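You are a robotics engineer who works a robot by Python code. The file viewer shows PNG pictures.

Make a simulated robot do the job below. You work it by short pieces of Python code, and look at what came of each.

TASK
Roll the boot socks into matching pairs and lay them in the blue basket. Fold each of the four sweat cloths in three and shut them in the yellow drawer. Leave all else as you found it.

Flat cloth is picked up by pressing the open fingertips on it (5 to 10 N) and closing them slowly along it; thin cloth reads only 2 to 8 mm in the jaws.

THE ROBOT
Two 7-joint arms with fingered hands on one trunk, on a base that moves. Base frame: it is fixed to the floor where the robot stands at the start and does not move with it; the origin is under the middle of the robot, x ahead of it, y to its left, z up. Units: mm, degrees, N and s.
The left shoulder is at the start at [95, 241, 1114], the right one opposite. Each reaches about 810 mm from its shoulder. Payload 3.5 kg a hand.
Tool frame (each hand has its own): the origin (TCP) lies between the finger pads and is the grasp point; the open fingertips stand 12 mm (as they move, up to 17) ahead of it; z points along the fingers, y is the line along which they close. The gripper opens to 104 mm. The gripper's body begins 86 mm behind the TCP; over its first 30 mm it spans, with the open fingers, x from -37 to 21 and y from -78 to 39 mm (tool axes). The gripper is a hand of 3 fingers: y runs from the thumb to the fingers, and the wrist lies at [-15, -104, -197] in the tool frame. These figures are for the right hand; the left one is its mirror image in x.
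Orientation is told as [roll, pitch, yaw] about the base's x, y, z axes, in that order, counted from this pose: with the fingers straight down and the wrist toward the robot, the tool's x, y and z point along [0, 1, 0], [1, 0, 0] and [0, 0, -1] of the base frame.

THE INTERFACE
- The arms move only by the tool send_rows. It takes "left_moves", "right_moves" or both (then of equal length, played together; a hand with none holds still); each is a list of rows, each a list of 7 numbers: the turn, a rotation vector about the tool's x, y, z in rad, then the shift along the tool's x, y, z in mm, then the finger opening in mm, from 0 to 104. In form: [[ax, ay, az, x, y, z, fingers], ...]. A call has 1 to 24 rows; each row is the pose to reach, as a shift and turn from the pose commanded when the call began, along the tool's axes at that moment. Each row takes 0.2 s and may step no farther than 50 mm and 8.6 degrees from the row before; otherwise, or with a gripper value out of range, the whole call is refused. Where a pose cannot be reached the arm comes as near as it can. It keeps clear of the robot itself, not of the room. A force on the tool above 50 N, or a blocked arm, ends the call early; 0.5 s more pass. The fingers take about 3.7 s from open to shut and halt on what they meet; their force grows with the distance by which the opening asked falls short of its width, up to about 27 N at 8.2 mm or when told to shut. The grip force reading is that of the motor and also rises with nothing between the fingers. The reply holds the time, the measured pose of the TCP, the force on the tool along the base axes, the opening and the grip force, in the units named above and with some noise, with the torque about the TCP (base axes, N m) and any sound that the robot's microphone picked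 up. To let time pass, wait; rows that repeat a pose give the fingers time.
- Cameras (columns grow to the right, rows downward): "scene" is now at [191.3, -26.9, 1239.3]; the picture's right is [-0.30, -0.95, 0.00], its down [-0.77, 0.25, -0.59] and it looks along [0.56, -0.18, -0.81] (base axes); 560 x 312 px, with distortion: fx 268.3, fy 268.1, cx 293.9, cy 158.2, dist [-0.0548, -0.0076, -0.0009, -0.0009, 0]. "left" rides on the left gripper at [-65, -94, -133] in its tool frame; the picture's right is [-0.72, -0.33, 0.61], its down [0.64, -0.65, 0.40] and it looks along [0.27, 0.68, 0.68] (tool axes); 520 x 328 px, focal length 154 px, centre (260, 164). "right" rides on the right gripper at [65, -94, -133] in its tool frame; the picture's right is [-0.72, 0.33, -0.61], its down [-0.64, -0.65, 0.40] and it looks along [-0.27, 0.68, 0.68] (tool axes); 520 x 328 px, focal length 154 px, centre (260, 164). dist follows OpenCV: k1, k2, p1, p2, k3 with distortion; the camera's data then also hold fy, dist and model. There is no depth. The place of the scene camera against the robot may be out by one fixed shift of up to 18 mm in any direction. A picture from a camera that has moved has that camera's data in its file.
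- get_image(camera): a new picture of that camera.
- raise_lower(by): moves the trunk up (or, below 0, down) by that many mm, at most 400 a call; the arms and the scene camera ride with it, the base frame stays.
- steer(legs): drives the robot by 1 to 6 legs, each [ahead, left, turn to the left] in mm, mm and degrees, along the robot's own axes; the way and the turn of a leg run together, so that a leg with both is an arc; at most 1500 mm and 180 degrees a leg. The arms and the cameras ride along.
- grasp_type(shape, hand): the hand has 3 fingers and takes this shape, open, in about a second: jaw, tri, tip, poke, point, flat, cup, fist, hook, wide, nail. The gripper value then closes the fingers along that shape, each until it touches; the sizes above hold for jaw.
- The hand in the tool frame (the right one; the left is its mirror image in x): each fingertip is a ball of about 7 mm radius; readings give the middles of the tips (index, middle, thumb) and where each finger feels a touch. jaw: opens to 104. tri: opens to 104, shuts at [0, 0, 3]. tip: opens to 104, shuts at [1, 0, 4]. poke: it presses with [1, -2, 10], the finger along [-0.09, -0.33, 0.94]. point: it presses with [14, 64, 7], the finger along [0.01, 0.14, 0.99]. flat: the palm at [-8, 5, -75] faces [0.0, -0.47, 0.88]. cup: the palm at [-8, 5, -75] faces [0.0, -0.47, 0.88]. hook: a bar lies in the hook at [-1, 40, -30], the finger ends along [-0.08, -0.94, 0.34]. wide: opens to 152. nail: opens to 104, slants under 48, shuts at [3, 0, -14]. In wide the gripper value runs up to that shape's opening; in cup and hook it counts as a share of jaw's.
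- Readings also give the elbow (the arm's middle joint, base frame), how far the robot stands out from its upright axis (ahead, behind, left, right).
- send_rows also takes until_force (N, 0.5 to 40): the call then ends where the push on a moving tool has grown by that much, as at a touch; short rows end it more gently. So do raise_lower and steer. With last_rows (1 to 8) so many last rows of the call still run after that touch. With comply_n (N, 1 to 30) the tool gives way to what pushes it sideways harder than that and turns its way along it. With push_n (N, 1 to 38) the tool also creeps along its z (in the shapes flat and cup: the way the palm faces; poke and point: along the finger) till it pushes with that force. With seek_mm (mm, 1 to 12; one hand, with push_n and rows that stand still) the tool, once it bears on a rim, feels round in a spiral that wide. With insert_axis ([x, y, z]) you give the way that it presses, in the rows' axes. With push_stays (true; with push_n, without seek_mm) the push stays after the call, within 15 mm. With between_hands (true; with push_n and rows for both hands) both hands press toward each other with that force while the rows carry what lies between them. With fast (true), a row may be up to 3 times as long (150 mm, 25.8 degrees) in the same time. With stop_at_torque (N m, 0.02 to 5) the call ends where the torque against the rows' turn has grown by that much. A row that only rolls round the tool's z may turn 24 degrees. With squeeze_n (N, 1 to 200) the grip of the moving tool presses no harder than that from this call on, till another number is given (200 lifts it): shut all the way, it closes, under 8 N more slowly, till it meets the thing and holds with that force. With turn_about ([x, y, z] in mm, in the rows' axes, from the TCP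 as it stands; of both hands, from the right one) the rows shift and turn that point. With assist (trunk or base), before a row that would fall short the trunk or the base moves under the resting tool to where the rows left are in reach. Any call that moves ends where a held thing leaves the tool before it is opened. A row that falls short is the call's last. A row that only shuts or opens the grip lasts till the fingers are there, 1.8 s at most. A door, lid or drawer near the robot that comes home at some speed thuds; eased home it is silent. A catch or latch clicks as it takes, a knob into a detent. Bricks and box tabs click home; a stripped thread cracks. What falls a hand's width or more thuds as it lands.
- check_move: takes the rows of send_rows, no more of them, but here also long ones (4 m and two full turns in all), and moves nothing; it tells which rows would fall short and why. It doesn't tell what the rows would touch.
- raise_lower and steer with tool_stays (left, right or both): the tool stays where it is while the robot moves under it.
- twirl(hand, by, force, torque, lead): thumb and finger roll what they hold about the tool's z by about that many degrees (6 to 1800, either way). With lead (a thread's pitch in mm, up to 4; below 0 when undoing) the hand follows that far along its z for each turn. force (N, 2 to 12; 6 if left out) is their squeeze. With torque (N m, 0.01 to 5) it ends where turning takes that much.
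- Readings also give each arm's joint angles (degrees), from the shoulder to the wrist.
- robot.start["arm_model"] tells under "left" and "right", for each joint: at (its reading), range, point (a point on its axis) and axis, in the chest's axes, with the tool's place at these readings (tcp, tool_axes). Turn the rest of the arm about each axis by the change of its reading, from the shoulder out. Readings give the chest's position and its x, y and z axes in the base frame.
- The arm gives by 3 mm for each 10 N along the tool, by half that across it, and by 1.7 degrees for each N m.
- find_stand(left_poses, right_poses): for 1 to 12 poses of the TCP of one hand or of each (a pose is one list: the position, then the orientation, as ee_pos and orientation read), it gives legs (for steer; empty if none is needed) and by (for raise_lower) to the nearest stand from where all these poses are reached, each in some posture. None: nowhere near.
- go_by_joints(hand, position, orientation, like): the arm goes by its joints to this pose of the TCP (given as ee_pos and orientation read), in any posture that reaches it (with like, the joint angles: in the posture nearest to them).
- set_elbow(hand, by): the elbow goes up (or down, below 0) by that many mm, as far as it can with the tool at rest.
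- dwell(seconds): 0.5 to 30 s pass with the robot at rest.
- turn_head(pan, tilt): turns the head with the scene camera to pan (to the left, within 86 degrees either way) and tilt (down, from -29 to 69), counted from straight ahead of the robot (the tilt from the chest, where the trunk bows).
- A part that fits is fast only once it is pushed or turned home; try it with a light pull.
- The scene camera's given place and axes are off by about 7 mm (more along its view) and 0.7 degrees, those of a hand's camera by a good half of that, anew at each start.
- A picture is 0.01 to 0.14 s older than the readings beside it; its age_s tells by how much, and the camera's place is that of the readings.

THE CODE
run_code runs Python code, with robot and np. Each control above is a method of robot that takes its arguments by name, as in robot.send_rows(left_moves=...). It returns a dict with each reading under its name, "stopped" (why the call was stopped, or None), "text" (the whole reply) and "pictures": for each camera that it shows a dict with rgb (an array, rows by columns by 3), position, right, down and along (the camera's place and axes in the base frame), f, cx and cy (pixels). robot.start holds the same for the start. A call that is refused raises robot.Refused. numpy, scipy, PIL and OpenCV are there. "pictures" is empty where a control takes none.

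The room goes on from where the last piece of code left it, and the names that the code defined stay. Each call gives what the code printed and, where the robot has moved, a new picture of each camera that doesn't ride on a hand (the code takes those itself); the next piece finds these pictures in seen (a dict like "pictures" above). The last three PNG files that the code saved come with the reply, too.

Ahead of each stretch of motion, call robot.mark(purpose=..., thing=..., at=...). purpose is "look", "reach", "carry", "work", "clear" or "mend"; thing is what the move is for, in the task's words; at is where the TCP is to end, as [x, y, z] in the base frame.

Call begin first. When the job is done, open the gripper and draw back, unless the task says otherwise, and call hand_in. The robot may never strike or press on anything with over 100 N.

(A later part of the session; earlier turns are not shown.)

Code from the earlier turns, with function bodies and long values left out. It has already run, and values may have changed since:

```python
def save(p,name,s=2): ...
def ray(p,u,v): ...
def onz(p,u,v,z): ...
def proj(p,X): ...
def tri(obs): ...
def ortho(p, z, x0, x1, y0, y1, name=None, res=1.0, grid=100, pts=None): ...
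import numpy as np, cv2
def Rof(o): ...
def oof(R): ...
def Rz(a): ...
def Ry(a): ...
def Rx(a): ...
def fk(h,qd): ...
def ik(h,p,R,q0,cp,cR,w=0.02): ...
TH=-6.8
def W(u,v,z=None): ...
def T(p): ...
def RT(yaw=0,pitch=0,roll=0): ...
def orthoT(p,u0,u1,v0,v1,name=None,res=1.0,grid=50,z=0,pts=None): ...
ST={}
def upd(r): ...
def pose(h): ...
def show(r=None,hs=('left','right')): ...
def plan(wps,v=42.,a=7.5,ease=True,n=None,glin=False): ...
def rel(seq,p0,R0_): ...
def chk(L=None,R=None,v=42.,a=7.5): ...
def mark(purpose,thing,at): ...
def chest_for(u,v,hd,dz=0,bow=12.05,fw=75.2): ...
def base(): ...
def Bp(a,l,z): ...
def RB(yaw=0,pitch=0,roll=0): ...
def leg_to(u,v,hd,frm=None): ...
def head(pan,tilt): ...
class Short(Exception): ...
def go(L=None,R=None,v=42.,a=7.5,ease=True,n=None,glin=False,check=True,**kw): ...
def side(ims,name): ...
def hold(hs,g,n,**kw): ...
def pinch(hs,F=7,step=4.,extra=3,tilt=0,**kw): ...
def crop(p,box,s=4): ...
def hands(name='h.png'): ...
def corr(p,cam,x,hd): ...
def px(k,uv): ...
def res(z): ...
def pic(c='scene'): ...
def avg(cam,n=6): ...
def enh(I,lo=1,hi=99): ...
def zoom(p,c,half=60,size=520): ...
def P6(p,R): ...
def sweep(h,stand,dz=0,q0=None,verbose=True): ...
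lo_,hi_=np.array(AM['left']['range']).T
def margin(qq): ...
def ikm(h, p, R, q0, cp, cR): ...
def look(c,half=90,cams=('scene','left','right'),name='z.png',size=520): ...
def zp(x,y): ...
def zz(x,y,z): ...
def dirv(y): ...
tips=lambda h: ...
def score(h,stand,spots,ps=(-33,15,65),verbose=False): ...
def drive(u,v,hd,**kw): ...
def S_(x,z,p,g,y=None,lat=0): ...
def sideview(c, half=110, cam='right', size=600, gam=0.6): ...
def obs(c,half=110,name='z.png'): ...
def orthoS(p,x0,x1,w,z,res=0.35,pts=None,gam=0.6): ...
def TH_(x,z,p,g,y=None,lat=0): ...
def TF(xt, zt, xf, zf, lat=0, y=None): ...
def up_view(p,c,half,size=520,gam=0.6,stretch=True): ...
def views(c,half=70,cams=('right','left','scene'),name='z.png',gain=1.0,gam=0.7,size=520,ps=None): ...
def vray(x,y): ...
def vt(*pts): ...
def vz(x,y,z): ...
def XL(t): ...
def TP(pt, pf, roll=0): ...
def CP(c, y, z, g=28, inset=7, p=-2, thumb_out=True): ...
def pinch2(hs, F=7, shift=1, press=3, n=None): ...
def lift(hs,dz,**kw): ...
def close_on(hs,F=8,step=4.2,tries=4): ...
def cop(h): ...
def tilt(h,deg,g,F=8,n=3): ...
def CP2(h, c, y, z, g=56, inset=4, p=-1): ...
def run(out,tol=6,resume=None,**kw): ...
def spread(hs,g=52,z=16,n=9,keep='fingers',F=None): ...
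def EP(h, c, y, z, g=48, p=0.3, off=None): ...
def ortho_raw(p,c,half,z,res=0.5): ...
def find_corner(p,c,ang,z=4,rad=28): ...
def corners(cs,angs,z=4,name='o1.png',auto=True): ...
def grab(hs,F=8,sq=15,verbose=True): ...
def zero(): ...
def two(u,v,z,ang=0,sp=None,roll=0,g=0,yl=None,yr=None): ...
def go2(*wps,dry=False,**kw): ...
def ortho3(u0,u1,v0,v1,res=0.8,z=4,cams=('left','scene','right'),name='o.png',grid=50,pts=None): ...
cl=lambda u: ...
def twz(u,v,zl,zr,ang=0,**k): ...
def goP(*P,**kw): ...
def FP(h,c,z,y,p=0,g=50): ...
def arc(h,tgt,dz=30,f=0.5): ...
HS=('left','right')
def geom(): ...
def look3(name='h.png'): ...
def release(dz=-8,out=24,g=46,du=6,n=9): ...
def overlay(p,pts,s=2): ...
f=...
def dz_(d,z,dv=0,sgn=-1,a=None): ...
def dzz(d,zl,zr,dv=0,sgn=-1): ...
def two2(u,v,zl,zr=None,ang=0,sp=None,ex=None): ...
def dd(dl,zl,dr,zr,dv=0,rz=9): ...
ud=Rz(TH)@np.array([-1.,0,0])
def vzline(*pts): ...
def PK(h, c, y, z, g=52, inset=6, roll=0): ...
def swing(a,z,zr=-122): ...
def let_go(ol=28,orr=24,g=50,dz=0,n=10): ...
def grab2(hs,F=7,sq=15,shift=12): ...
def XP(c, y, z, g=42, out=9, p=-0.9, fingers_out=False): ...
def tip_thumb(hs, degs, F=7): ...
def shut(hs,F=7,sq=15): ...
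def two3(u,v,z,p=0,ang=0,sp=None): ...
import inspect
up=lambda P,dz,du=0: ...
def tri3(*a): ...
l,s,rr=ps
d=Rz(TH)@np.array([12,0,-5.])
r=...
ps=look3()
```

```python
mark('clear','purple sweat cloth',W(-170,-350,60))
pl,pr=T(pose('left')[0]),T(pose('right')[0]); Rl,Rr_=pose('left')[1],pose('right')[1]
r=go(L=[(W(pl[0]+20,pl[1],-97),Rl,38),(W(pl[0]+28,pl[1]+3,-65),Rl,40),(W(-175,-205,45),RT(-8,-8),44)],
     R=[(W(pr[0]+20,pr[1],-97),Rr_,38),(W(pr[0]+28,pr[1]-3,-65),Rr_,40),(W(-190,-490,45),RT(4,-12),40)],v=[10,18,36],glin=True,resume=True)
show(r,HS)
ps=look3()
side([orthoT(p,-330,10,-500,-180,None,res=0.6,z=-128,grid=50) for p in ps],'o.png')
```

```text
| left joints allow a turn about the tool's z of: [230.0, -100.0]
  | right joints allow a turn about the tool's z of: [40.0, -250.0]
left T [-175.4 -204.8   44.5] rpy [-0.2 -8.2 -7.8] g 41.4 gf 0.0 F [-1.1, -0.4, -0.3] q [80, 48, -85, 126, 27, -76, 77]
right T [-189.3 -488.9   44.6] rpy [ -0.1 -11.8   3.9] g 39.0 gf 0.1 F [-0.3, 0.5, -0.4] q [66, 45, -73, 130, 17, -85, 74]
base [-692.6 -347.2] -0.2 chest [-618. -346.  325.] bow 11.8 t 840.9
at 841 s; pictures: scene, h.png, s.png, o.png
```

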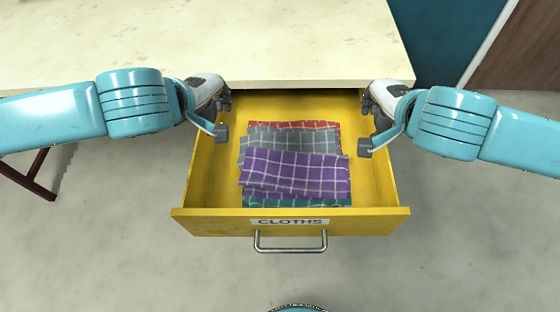

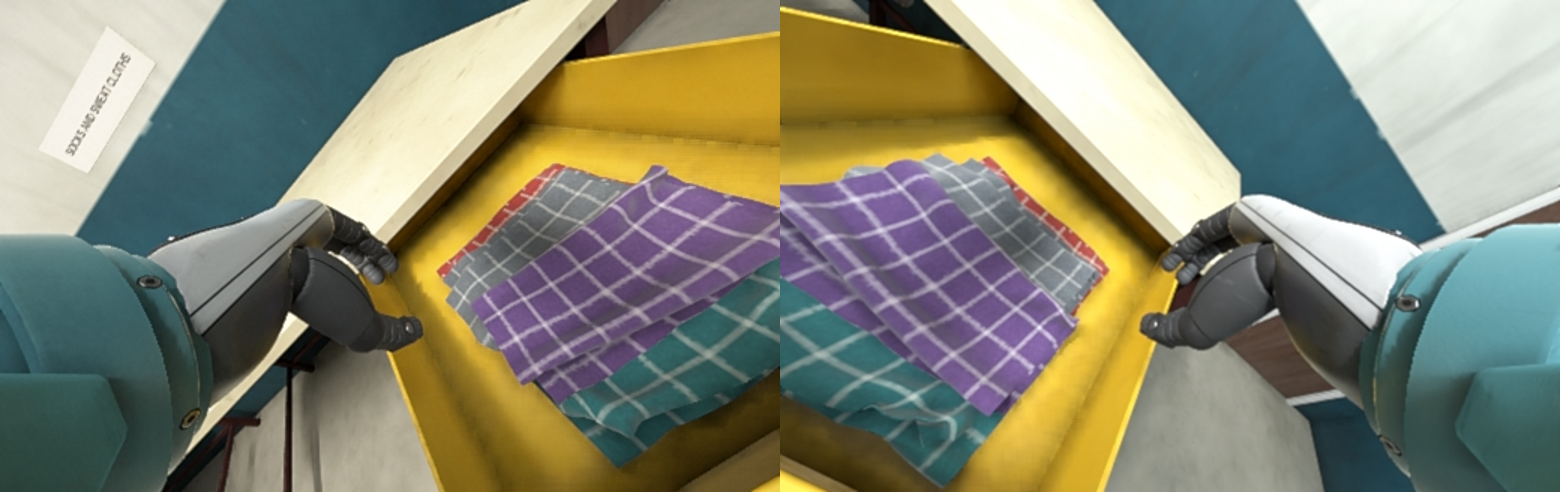

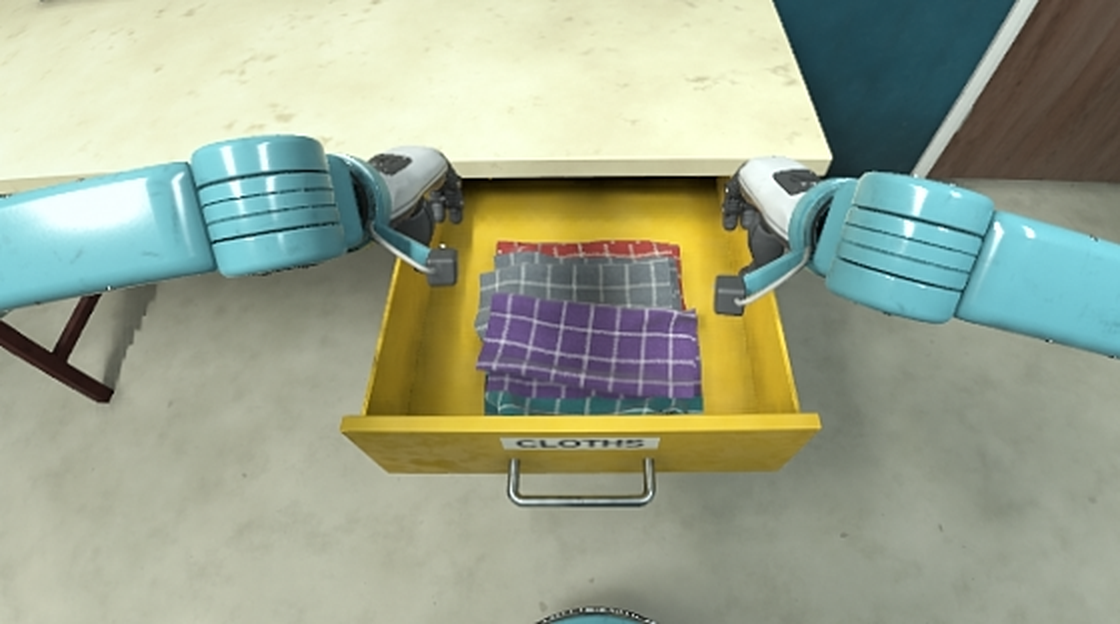

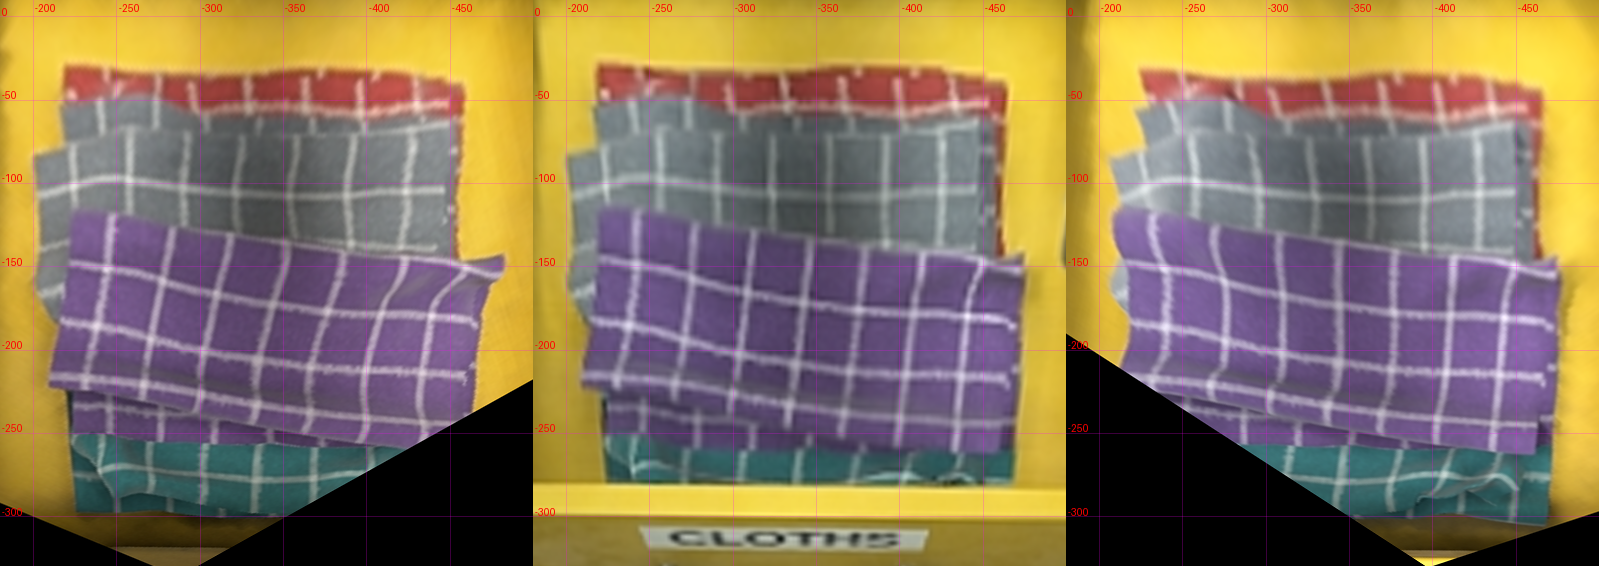

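```python
l,s,rr=ps
print('purple far right corner',tri3((l,665/1.5,168/1.5),(rr,296/1.5,320/1.5),(s,697/2,310/2)))
print('purple far left corner',tri3((l,472/1.5,300/1.5),(rr,143/1.5,157/1.5),(s,493/2,294/2)))
print(lo_,hi_)
q_now=np.array(ST['right_joints'] if 'right_joints' in ST else [66,45,-73,130,17,-85,74],float); print(q_now)
for bu,bv in [(-692,-347),(-692,-150),(-650,-130),(-720,-180),(-620,-112)]:
    cp,cR=chest_for(bu,bv,0,3,11.8)
    print('base',bu,bv)
    q=np.array([20,30,-30,120,0,-30,20.])
    for u in(-420,-375,-300,-200,-100,-50):
        z=-75 if u==-420 else -119
        q,e,el=ikm('right',W(u,-345,z),RT(0,-42),q,cp,cR); print('  ',u,q.round(0),round(e,1),T(cp+cR@el).round(0))
```

```text
purple far right corner (array([-158.6, -471.1, -112. ]), [4.1, 2.0, 3.3])
purple far left corner (array([-129.8, -230.2, -102. ]), [2.6, 5.0, 5.5])
[ -66.  -23. -147.    2. -164. -115. -172.] [170. 147. 147. 144. 164. 115. 172.]
[ 66.  45. -73. 130.  17. -85.  74.]
base -692 -347
Traceback (most recent call last):
  File "code226", line 12, in <module>
    q,e,el=ikm('right',W(u,-345,z),RT(0,-42),q,cp,cR); print('  ',u,q.round(0),round(e,1),T(cp+cR@el).round(0))
                                                                                               ~~^~~
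ValueError: matmul: Input operand 1 has a mismatch in its core dimension 0, with gufunc signature (n?,k),(k,m?)->(n?,m?) (size 7 is different from 3)
at 841 s; pictures: none, as the robot has not moved
```

```python
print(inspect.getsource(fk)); print([k for k in ST if 'joint' in k or 'elbow' in k or 'stands' in k]); print({k:ST[k] for k in ST if 'stands' in k or 'out' in k})
for bu,bv in [(-692,-150),(-650,-130),(-720,-180),(-620,-112),(-740,-130)]:
    cp,cR=chest_for(bu,bv,0,3,11.8)
    print('base',bu,bv)
    q=np.array([20,30,-30,120,0,-30,20.])
    for u in(-420,-375,-300,-200,-100,-50):
        z=-75 if u==-420 else -119
        q,e,el=ikm('right',W(u,-345,z),RT(0,-42),q,cp,cR); print('  ',u,q.round(0),round(e,1),T(cp+cR@np.array(el)[3]).round(0))
```

```text
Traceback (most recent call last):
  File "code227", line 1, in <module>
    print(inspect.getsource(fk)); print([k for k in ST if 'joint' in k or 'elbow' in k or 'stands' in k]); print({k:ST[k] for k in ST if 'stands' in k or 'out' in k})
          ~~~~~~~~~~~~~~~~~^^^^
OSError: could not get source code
at 841 s; pictures: none, as the robot has not moved
```

```python
print([k for k in ST if k not in('text','pictures')]); print({k:ST[k] for k in ST if 'stands' in k or 'out' in k})
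for bu,bv in [(-692,-150),(-650,-130),(-720,-180),(-620,-112),(-740,-130)]:
    cp,cR=chest_for(bu,bv,0,3,11.8)
    print('base',bu,bv)
    q=np.array([20,30,-30,120,0,-30,20.])
    for u in(-420,-375,-300,-200,-100,-50):
        z=-75 if u==-420 else -119
        q,e,el=ikm('right',W(u,-345,z),RT(0,-42),q,cp,cR); print('  ',u,q.round(0),round(e,1),T(cp+cR@np.array(el)[3]).round(0))
```

```text
['stopped', 't', 'left_ee_pos', 'left_orientation', 'left_force', 'left_ft_torque', 'left_gripper_width', 'left_grasp_force', 'left_shape', 'left_fingertips', 'left_joint angles', 'left_elbow', 'right_ee_pos', 'right_orientation', 'right_force', 'right_ft_torque', 'right_gripper_width', 'right_grasp_force', 'right_shape', 'right_fingertips', 'right_joint angles', 'right_elbow', 'trunk travel left (down, up)', 'robot x, y, heading', 'stands out', 'chest position', 'chest axes', 'head pan, tilt', 'right hand out of reach, approached as far as the arm can', "left joints allow a turn about the tool's z of", "right joints allow a turn about the tool's z of", 'left_mean force', 'right_mean force', 'cut short', 'left_touch', 'right_touch', 'stopped in row 9 (left hand)', 'stopped in row 6 (right hand)', 'stopped in row 10 (left hand)', 'stopped in row 1 (left hand)', 'stopped in row 4 (left hand)']
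{'stands out': [580.0, 240.0, 510.0, 500.0], 'right hand out of reach, approached as far as the arm can': 'row 2 (row 2: joint 4 at its end (1 is at the shoulder); short by 10.0 mm and 0.0 degrees)', "left joints allow a turn about the tool's z of": [230.0, -100.0], "right joints allow a turn about the tool's z of": [40.0, -250.0]}
base -692 -150
   -420 [-25.  46. -53. 125. -95. -66. 109.] 0.0 [-717. -593.  129.]
   -375 [-18.  41. -50. 114. -92. -59. 112.] 0.0 [-702. -571.  100.]
   -300 [ -9.  37. -45. 112. -82. -51. 106.] 0.0 [-668. -558.   77.]
   -200 [  5.  32. -41. 102. -71. -42.  99.] 0.0 [-608. -533.   53.]
   -100 [ 20.  25. -40.  86. -64. -34.  96.] 0.0 [-536. -500.   44.]
   -50 [ 28.  21. -39.  75. -65. -29.  98.] 0.0 [-496. -479.   49.]
base -650 -130
   -420 [ -29.   51.  -57.  123. -101.  -73.  115.] 0.0 [-680. -590.  153.]
   -375 [-23.  45. -52. 114. -97. -65. 118.] 0.0 [-670. -569.  122.]
   -300 [-16.  42. -45. 114. -88. -55. 113.] 0.0 [-646. -558.  100.]
   -200 [ -2.  37. -41. 107. -75. -45. 105.] 0.0 [-595. -537.   70.]
   -100 [ 13.  31. -40.  94. -66. -37. 100.] 0.0 [-526. -510.   53.]
   -50 [ 21.  27. -40.  85. -64. -32.  99.] 0.0 [-488. -492.   50.]
base -720 -180
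   -420 [-21.  40. -52. 124. -92. -62. 101.] 0.0 [-744. -595.  102.]
   -375 [-13.  35. -51. 113. -89. -57. 106.] 0.0 [-717. -576.   77.]
   -300 [ -3.  32. -47. 109. -78. -50. 100.] 0.0 [-676. -562.   57.]
   -200 [ 11.  27. -45.  98. -68. -43.  96.] 0.0 [-608. -539.   41.]
   -100 [ 26.  19. -42.  79. -64. -34.  96.] 0.0 [-535. -503.   43.]
   -50 [ 34.  15. -42.  66. -67. -29. 101.] 0.0 [-493. -480.   54.]
base -620 -112
   -420 [ -31.   55.  -60.  121. -104.  -79.  120.] 0.0 [-646. -585.  168.]
   -375 [ -25.   50.  -55.  113. -100.  -70.  123.] 0.0 [-640. -567.  138.]
   -300 [-18.  48. -49. 115. -91. -61. 118.] 0.0 [-616. -561.  120.]
   -200 [ -5.  44. -45. 110. -78. -50. 111.] 0.0 [-571. -546.   91.]
   -100 [ 10.  37. -43.  99. -68. -40. 105.] 0.0 [-512. -519.   67.]
   -50 [ 18.  34. -43.  91. -64. -36. 103.] 0.0 [-477. -503.   61.]
base -740 -130
   -420 [-21.  48. -47. 125. -87. -60. 108.] 0.0 [-747. -581.  127.]
   -375 [-13.  42. -46. 113. -86. -54. 111.] 0.0 [-726. -558.   96.]
   -300 [ -3.  38. -43. 108. -76. -46. 106.] 0.0 [-688. -542.   74.]
   -200 [ 12.  31. -40.  96. -67. -37. 100.] 0.0 [-624. -512.   53.]
   -100 [ 27.  22. -37.  76. -66. -27.  99.] 0.0 [-550. -470.   50.]
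   -50 [ 36.  17. -37.  61. -73. -22. 107.] 0.0 [-506. -443.   61.]
at 841 s; pictures: none, as the robot has not moved
```

```python
bar=np.array([-378.,-338,-115.]); zt_=np.array([0.669,0,-0.743])
mark('reach','yellow drawer handle',W(*(bar+5*zt_)))
r=drive(-715,-165,0); show(r,HS)
path=[(W(-290,-335,22),RT(0,-42),36),(W(-375,-338,-8),RT(0,-56),32),(W(-418,-338,-62),RT(0,-50),30),(W(*(bar-35*zt_)),RT(0,-43),30)]
out=plan({'right':path},36,7.5)
cp,cR=chest_for(*T(base()[0])[:2],0,3,11.8); q=np.array(ST['right_joint angles'],float)
for p_,R_,_ in out['right']:
    q,e,el=ikm('right',p_,R_,q,cp,cR); print(T(p_).round(0),q.round(0),round(e,1))
print(robot.check_move(right_moves=rel(out['right'],*pose('right')))['text'])
ps=look3()
```

```text
left T [-197.5  -20.2   44.4] rpy [-0.2 -8.2 -7.6] g 41.4 gf 0.1 F [-1.0, -0.2, -0.3] q [80, 48, -85, 126, 27, -76, 77]
right T [-210.3 -304.2   44.9] rpy [ -0.1 -11.8   4.1] g 39.0 gf 0.0 F [0.0, 0.8, -0.8] q [66, 45, -73, 130, 17, -85, 74]
base [-712.8 -162.9] -0.4 chest [-639. -163.  325.] bow 11.8 t 842.7
[-216. -309.   44.] [ 64.  47. -76. 133.  11. -85.  77.] 0.0
[-231. -319.   40.] [ 62.  50. -81. 138.  -3. -85.  83.] 0.0
[-249. -326.   35.] [ 58.  52. -88. 140. -19. -87.  88.] 0.0
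[-271. -332.   28.] [ 54.  53. -96. 141. -36. -90.  94.] 0.0
[-295. -336.   21.] [ 44.  53. -96. 139. -53. -91.  95.] 0.0
[-327. -337.   11.] [ 33.  53. -95. 136. -68. -91.  97.] 0.1
[-362. -338.   -1.] [ 21.  51. -93. 131. -83. -90. 101.] 0.0
[-389. -338.  -19.] [ 14.  50. -90. 126. -90. -90. 104.] 0.0
[-414. -338.  -47.] [  9.  49. -90. 122. -91. -90. 106.] 0.0
[-413. -338.  -75.] [  9.  48. -89. 120. -86. -88. 108.] 0.0
[-401. -338.  -89.] [ 11.  48. -88. 120. -80. -85. 107.] 0.0
every row is in reach
right fingertips at the last pose, as now bent (base frame): [[181.0, -285.0, 724.0], [179.0, -302.0, 724.0], [140.0, -287.0, 688.0]]
at 843 s; pictures: scene, h.png, s.png
```

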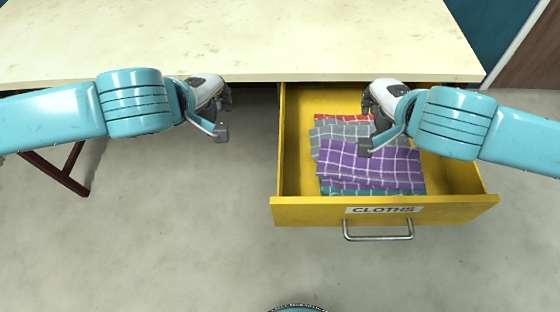

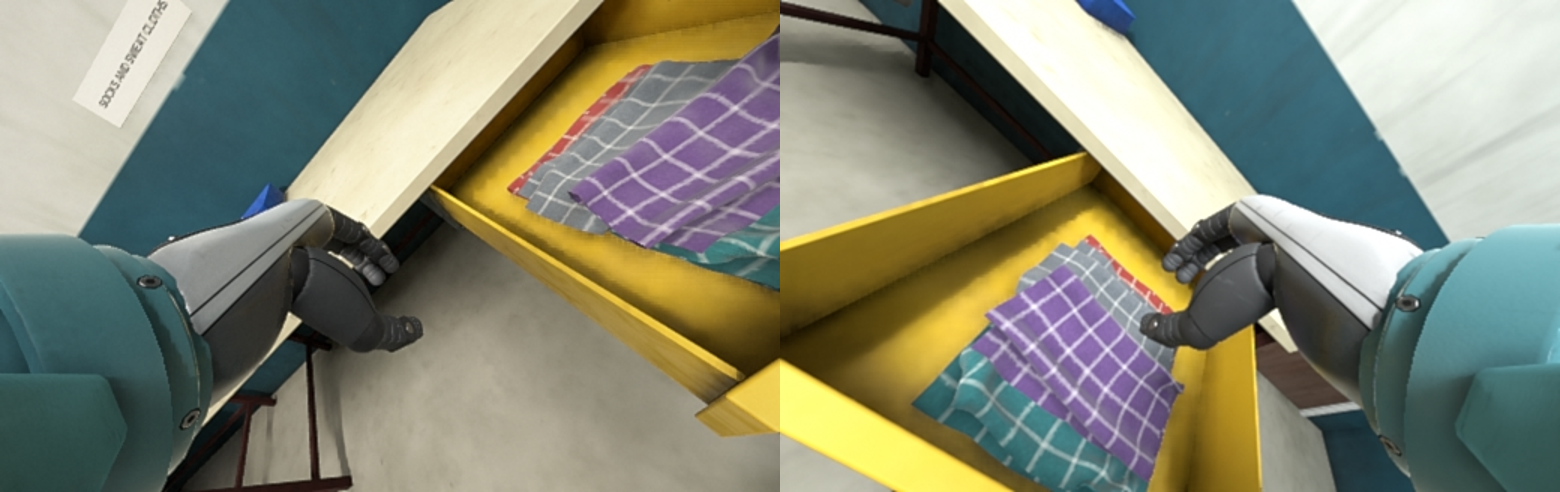

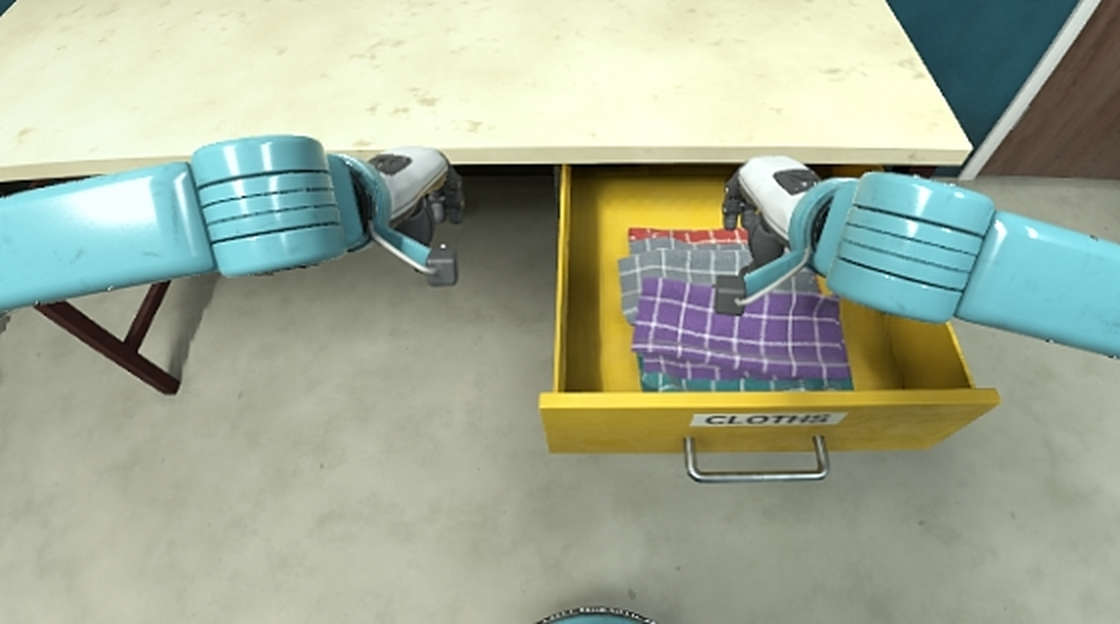

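```python
path=[(W(-228,-312,18),RT(2,-32),36),(W(-290,-322,12),RT(0,-54),34),(W(-380,-334,-6),RT(0,-58),32),(W(-418,-338,-62),RT(0,-50),30),(W(*(bar-35*zt_)),RT(0,-43),30)]
out=plan({'right':path},36,7.0)
q=np.array(ST['right_joint angles'],float); mx=0
for p_,R_,_ in out['right']:
    q,e,el=ikm('right',p_,R_,q,cp,cR); mx=max(mx,q[3])
print(mx)
assert mx<140
r=go(R=path,v=36,a=7.0,glin=True); show(r,HS)
ps=look3()
views(W(*bar),95,ps=[ps[2],ps[1],ps[0]],name='z.png')
```

```text
133.52191939055393
  | right joints allow a turn about the tool's z of: [60.0, -240.0]
left T [-197.5  -20.1   44.5] rpy [-0.2 -8.2 -7.7] g 41.4 gf 0.0 F [-0.9, 0.7, -0.4] q [80, 48, -85, 126, 27, -76, 77]
right T [-401.8 -338.7  -89. ] rpy [  0.3 -42.9  -0.3] g 31.2 gf 0.0 F [-0.4, 1.9, -1.6] q [24, 47, -103, 120, -75, -94, 110]
base [-713.1 -162.1] -0.4 chest [-639. -163.  326.] bow 11.8 t 846.5
at 847 s; pictures: scene, h.png, s.png, z.png
```

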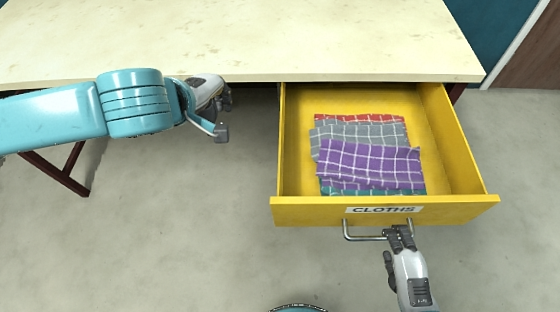

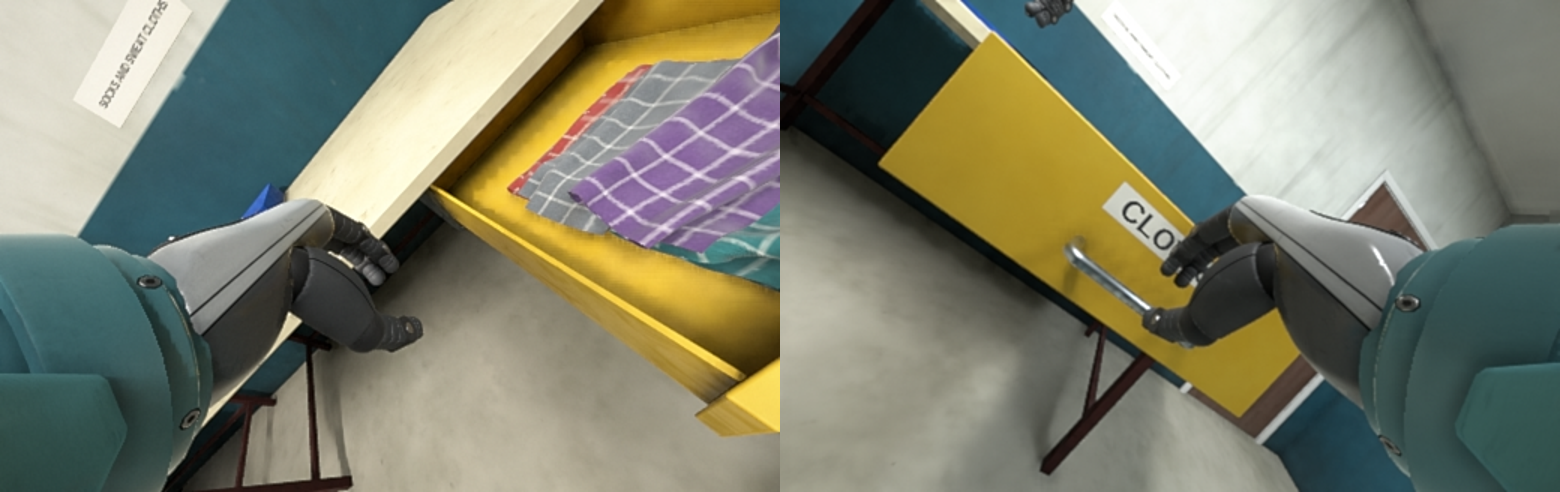

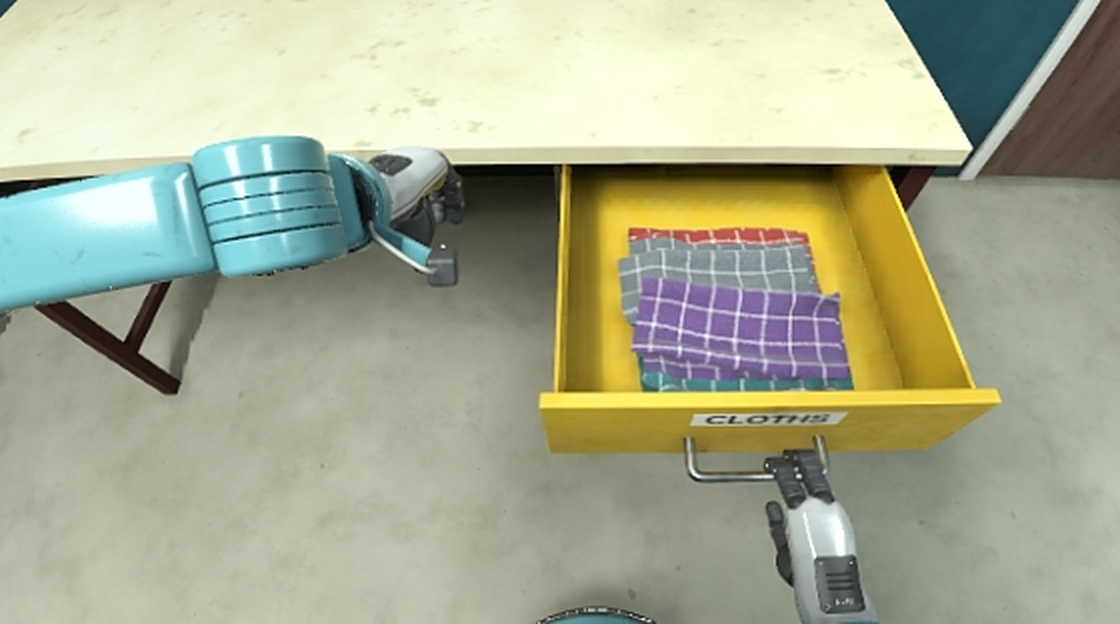

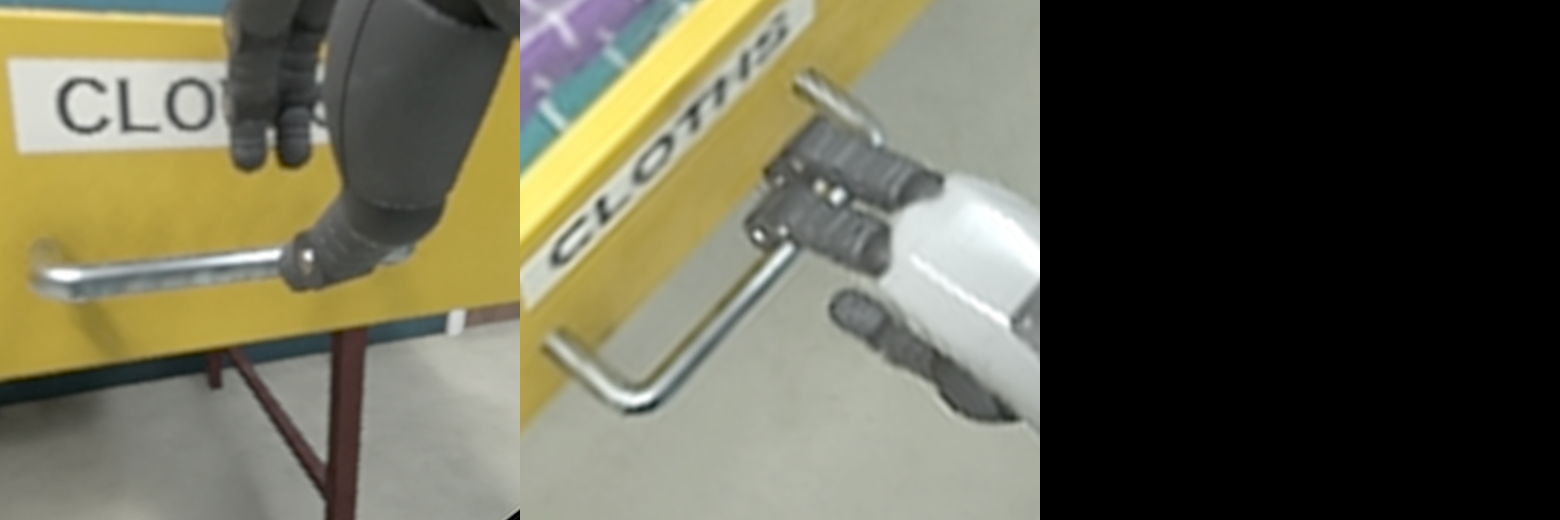

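```python
print(vt((58,283),(633,402)))
for z in(-110,-115,-120): print(z,vz(180,270,z),vz(720,320,z))
print(globals().get('ud'), Rz(-TH)@ud)
```

```text
(array([-372.1, -265.9, -118. ]), [2.2, 2.2])
-110 [-395.3 -304.8 -110. ] [-377.9 -304.9 -110. ]
-115 [-379.8 -308.  -115. ] [-376.5 -306.2 -115. ]
-120 [-364.3 -311.1 -120. ] [-375.2 -307.5 -120. ]
[-1.   0.1  0. ] [-1. -0.  0.]
at 847 s; pictures: none, as the robot has not moved
```

```python
bar=np.array([-376.5,-336,-116.])
Rh=RT(0,-42)
r=go(R=[(W(*(bar+5*zt_)),Rh,28)],v=14,glin=True)
zero(['right']) if len(inspect.signature(zero).parameters) else zero()
r=hold(['right'],0,2,squeeze_n=200); show(r,['right'])
c=robot.check_move(right_moves=rel([(pose('right')[0]-ud*s,Rh,0) for s in(60,130,200,270,330)],*pose('right')))['text']; print(c)
ps=look3()
```

```text
| left_mean force: [-0.94, 0.51, -0.49]
  | right_mean force: [0.18, 1.62, -2.04]
  | right_touch: [[5.0, 2.7, -5.1], [-11.0, -0.3, -3.8], [1.0, -7.8, -5.4]]
  | right joints allow a turn about the tool's z of: [140.0, -270.0]
right T [-372.7 -336.1 -122.4] rpy [ -0.5 -41.9   0.2] g 1.2 gf 26.9 F [0.4, 2.3, -5.8] q [26, 44, -100, 112, -71, -90, 113]
base [-713.1 -162.1] -0.4 chest [-639. -163.  325.] bow 11.8 t 849.8
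every row is in reach
right fingertips at the last pose, as now bent (base frame): [[518.0, -323.0, 677.0], [515.0, -338.0, 679.0], [509.0, -327.0, 671.0]]
at 850 s; pictures: scene, h.png, s.png
```

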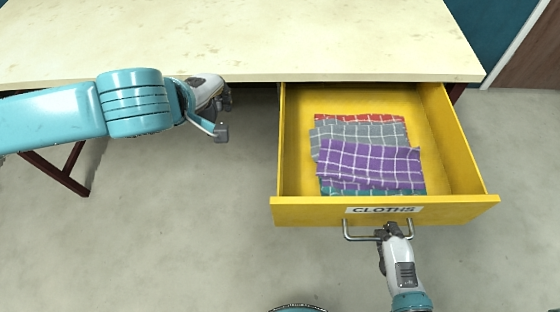

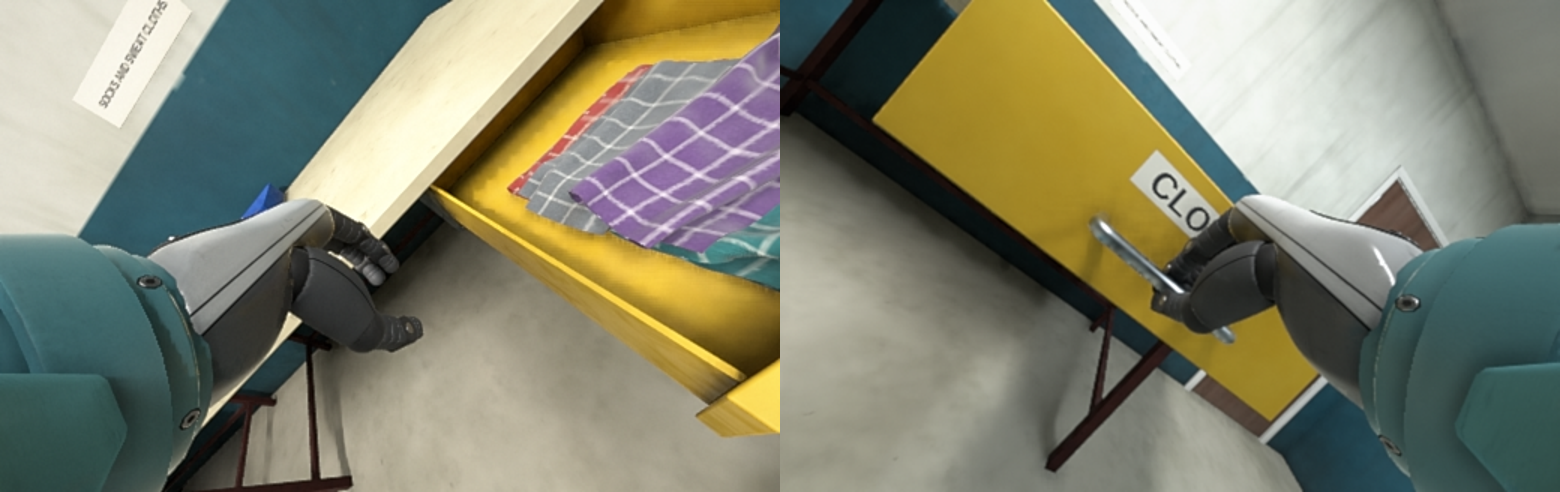

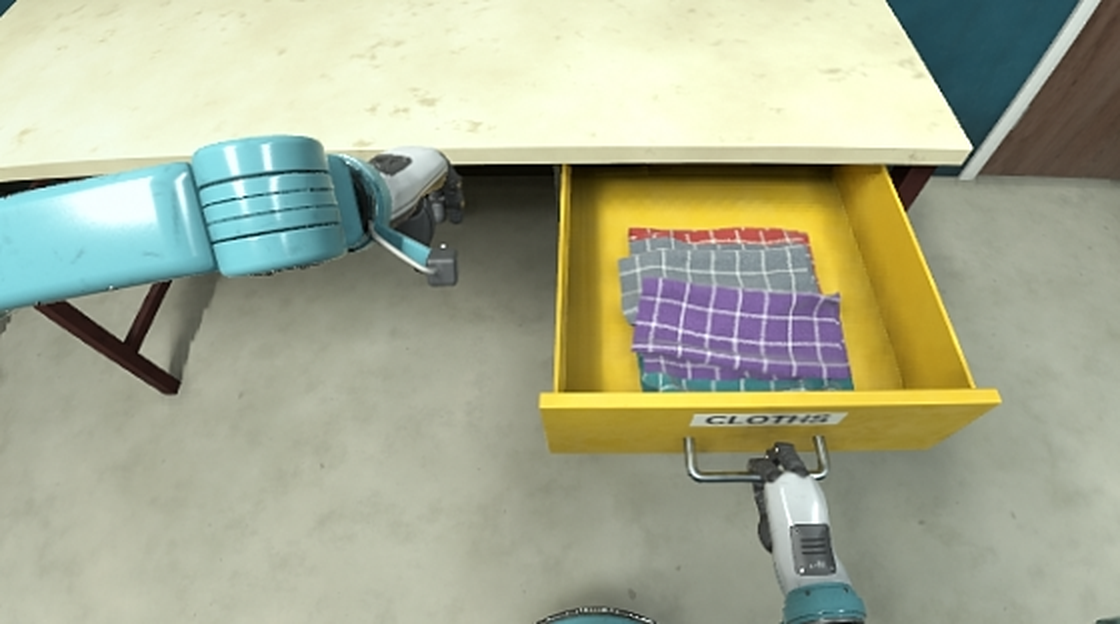

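```python
mark('work','yellow drawer',W(-48,-336,-120))
P0=pose('right')[0].copy()
r=go(R=[(P0-ud*150+[0,0,1],Rh,0)],v=20,comply_n=8,resume=True,check=False); show(r,['right'])
if not r['stopped']:
    r=go(R=[(pose('right')[0]-ud*148,pose('right')[1],0)],v=20,comply_n=8,resume=True,check=False); show(r,['right'])
print(r['stopped'],[l for l in r['text'].split('\n') if 'sound' in l or 'heard' in l])
ps=look3()
```

```text
(resumed after: stopped in row 4 (right hand): the held thing left the tool; the comma )
  | right_touch: [-, [-9.8, 18.4, -3.1], [-0.1, -16.3, -30.7]]
  | right joints allow a turn about the tool's z of: [150.0, -120.0]
right T [-237.1 -334.3 -133.8] rpy [ -0.3 -42.3   0.6] g 0.0 gf 27.0 F [-19.6, 2.7, -1.5] q [36, 40, -89, 99, -59, -72, 115]
base [-713.2 -162.1] -0.4 chest [-640. -163.  326.] bow 11.7 t 852.6
  | right_touch: [-, [-9.2, 17.2, -3.0], [0.2, -16.1, -31.7]]
  | right joints allow a turn about the tool's z of: [180.0, -110.0]
right T [ -88.  -335.2 -134.2] rpy [ -0.4 -44.    0.1] g 0.0 gf 26.5 F [-19.7, 2.8, -1.2] q [46, 27, -81, 71, -56, -53, 121]
base [-713.2 -162.1] -0.4 chest [-641. -163.  326.] bow 11.7 t 854.9
None []
at 855 s; pictures: scene, h.png, s.png
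```

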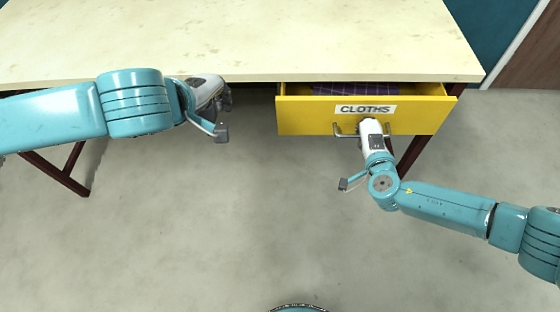

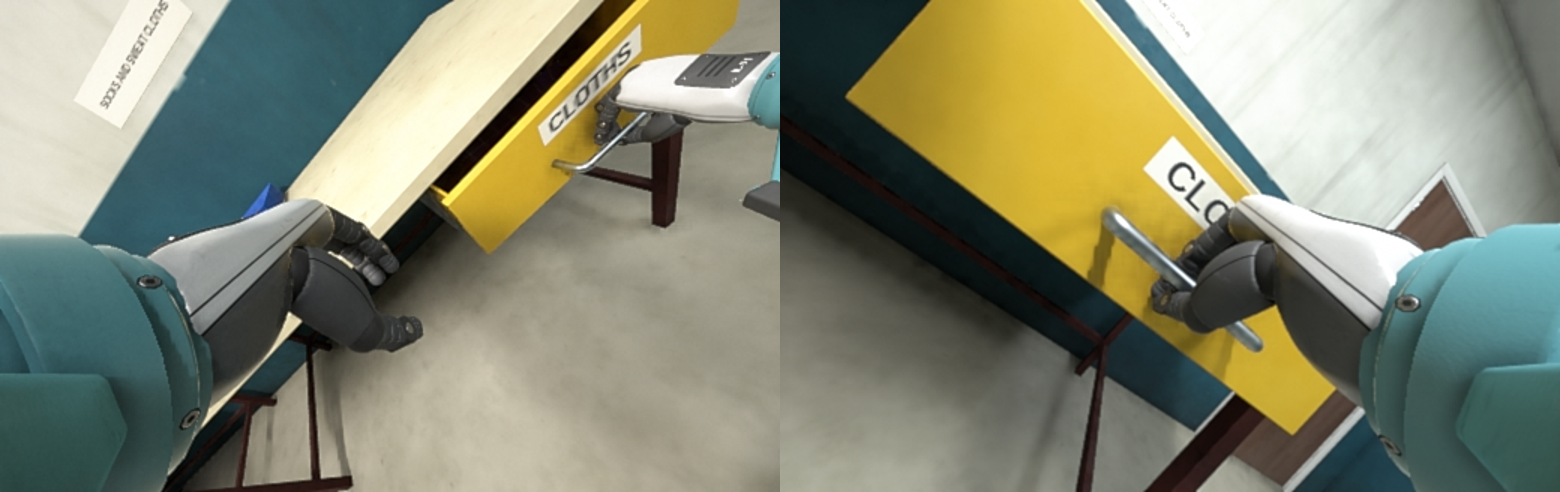

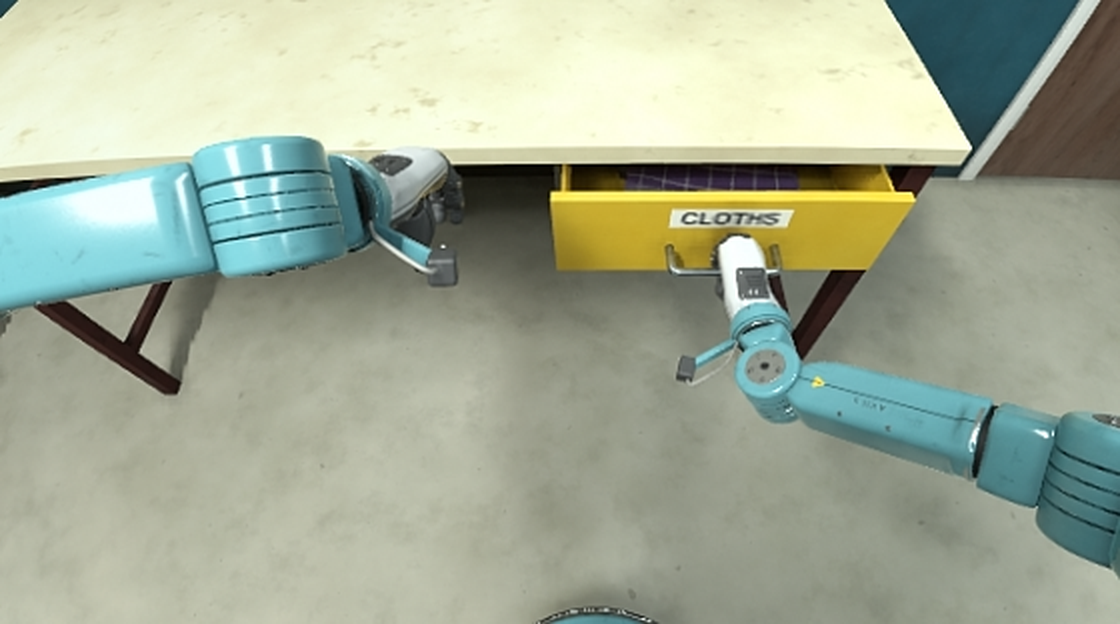

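```python
mark('work','yellow drawer',W(-28,-335,-134))
r=go(R=[(pose('right')[0]-ud*78,pose('right')[1],0)],n=16,ease=False,comply_n=8,until_force=13,resume=True,check=False); show(r,['right'])
print(r['text'][:600])
ps=look3()
```

```text
STOPPED: stopped in row 16 (right hand): the force on the tool changed by as much as was asked; the commanded pose now lies on the row's line, as far along as the tool got
  | right_touch: [-, [-9.5, 18.3, -3.1], [1.5, -13.5, -33.0]]
  | right joints allow a turn about the tool's z of: [80.0, -90.0]
  | heard: thud
  | stopped in row 16 (right hand): the force on the tool changed by as much as was asked; the commanded pose now lies on the row's line, as far along as the tool got
right T [ -25.5 -335.1 -135.7] rpy [ -0.8 -46.   -0.3] g 0.0 gf 27.1 F [-10.7, 0.8, -0.9] q [52, 17, -80, 49, -63, -46, 132]
base [-712.8 -162.1] -0.4 chest [-640. -163.  326.] bow 11.7 t 858.4
t: 858.4
left_ee_pos: [398.1, 3.6, 841.9]
left_orientation: [-0.2, -8.2, -14.4]
left_force: [-0.8, 0.1, -0.8]
left_ft_torque: [-0.06, -0.17, 0.04]
left_gripper_width: 41.4
left_grasp_force: 0.1
left_shape: jaw
left_fingertips: [[-6.6, 28.8, 4.8], [11.3, 28.9, 4.1], [-0.3, -28.5, 3.2]]
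left_joint angles: [79.5, 47.5, -85.4, 125.9, 27.4, -75.5, 76.7]
left_elbow: [224.0, 326.0, 1035.0]
right_ee_pos: [532.0, -329.7, 661.3]
right_orientation: [-0.8, -46.0, -7.1]
right_force: [-10.7, 0.8, -0.9]
right_ft_torque: [-0.04, -0.36, -0.32]
right_gripper_width: 0.0
right_grasp_force: 27.1
right_shape: jaw
r
at 858 s; pictures: scene, h.png, s.png
```

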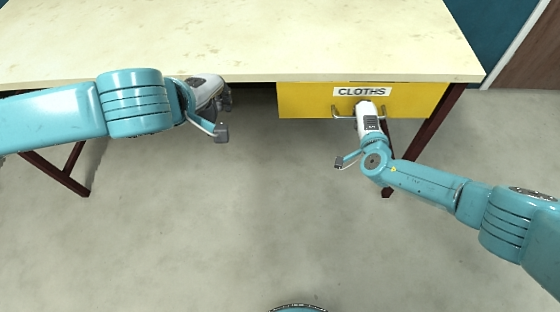

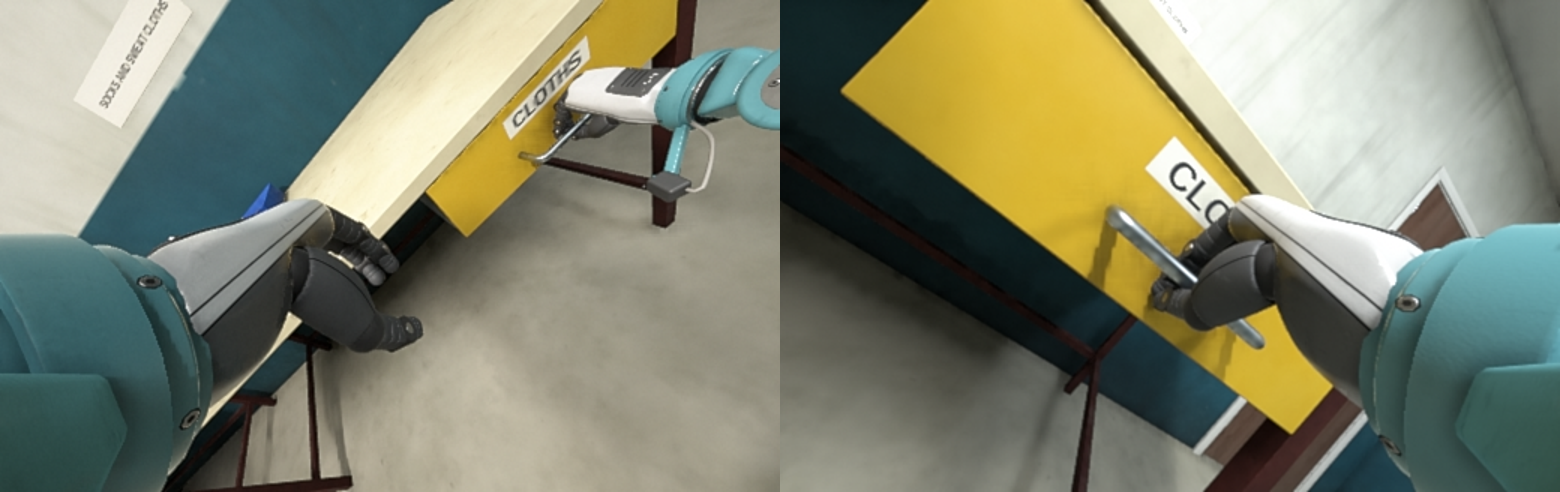

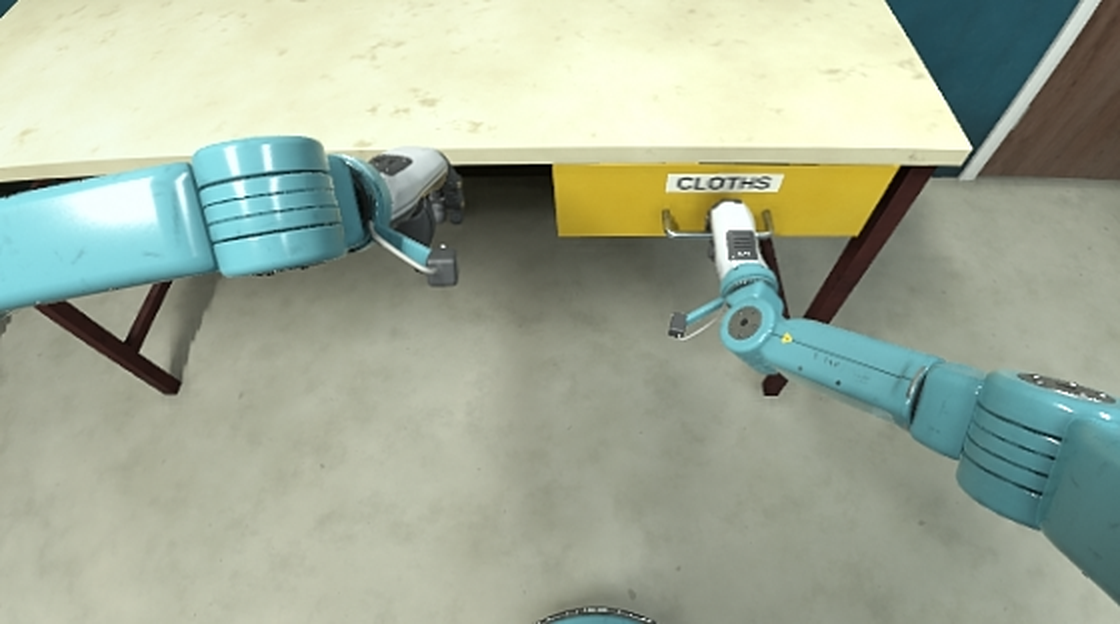

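```python
R_=pose('right')[1]; Rt=Rz(-TH)@R_; zz=Rt[:,2]; b=np.array([-50.5,-335,-117.])
mark('clear','yellow drawer',W(-230,-400,-20))
r=go(R=[(W(*(b+20*zz)),R_,14),(W(*(b+7*zz)),R_,32)],n=7,ease=False,glin=True,resume=True,check=False); show(r,['right'])
f=np.array(ST['right_force']); assert np.linalg.norm(f)<7
r=go(R=[(W(*(b-40*zz)),R_,44),(W(-230,-400,-20),RT(4,-35),80)],v=[20,36],glin=True,resume=True); show(r,HS)
ps=look3(); l,s,rr=ps
views(W(-50,-335,-110),150,ps=[rr,s,l],name='z.png')
```

```text
| right_touch: [-, [-10.8, 45.6, -1.8], -]
  | right joints allow a turn about the tool's z of: [180.0, -110.0]
right T [ -45.7 -333.2 -123. ] rpy [ -0.7 -45.6  -0.2] g 33.9 gf 0.1 F [-11.2, 3.6, -5.9] q [49, 22, -78, 61, -59, -48, 124]
base [-713.2 -162.1] -0.4 chest [-640. -163.  326.] bow 11.7 t 860.3
Traceback (most recent call last):
  File "code235", line 4, in <module>
    f=np.array(ST['right_force']); assert np.linalg.norm(f)<7
                                          ^^^^^^^^^^^^^^^^^^^
AssertionError
at 860 s; pictures: scene
```

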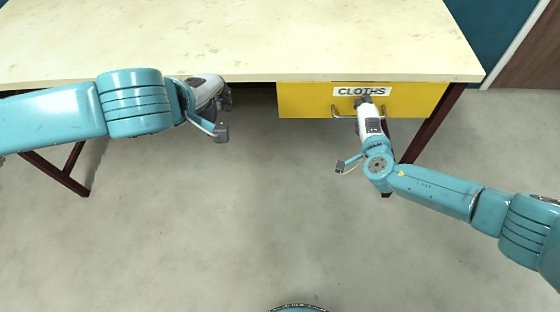

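```python
r=go(R=[(W(*(b-12*zz+[-3,0,0])),R_,34),(W(*(b-45*zz+[-5,0,0])),R_,40),(W(-230,-400,-20),RT(4,-35),80)],v=[14,24,36],glin=True,resume=True); show(r,HS)
ps=look3(); l,s,rr=ps
views(W(-50,-335,-110),150,ps=[rr,s,l],name='z.png')
```

```text
| right joints allow a turn about the tool's z of: [130.0, -90.0]
left T [-197.4  -19.8   44.2] rpy [-0.2 -8.1 -7.6] g 41.4 gf 0.1 F [-0.7, 0.0, 0.2] q [80, 48, -85, 126, 27, -76, 77]
right T [-225.6 -401.6  -17.4] rpy [  0.1 -34.9   3.9] g 79.5 gf 0.1 F [0.3, 1.4, -1.5] q [41, 64, -78, 127, -36, -60, 100]
base [-713.1 -162.1] -0.4 chest [-640. -163.  326.] bow 11.8 t 862.6
at 863 s; pictures: scene, h.png, s.png, z.png
```

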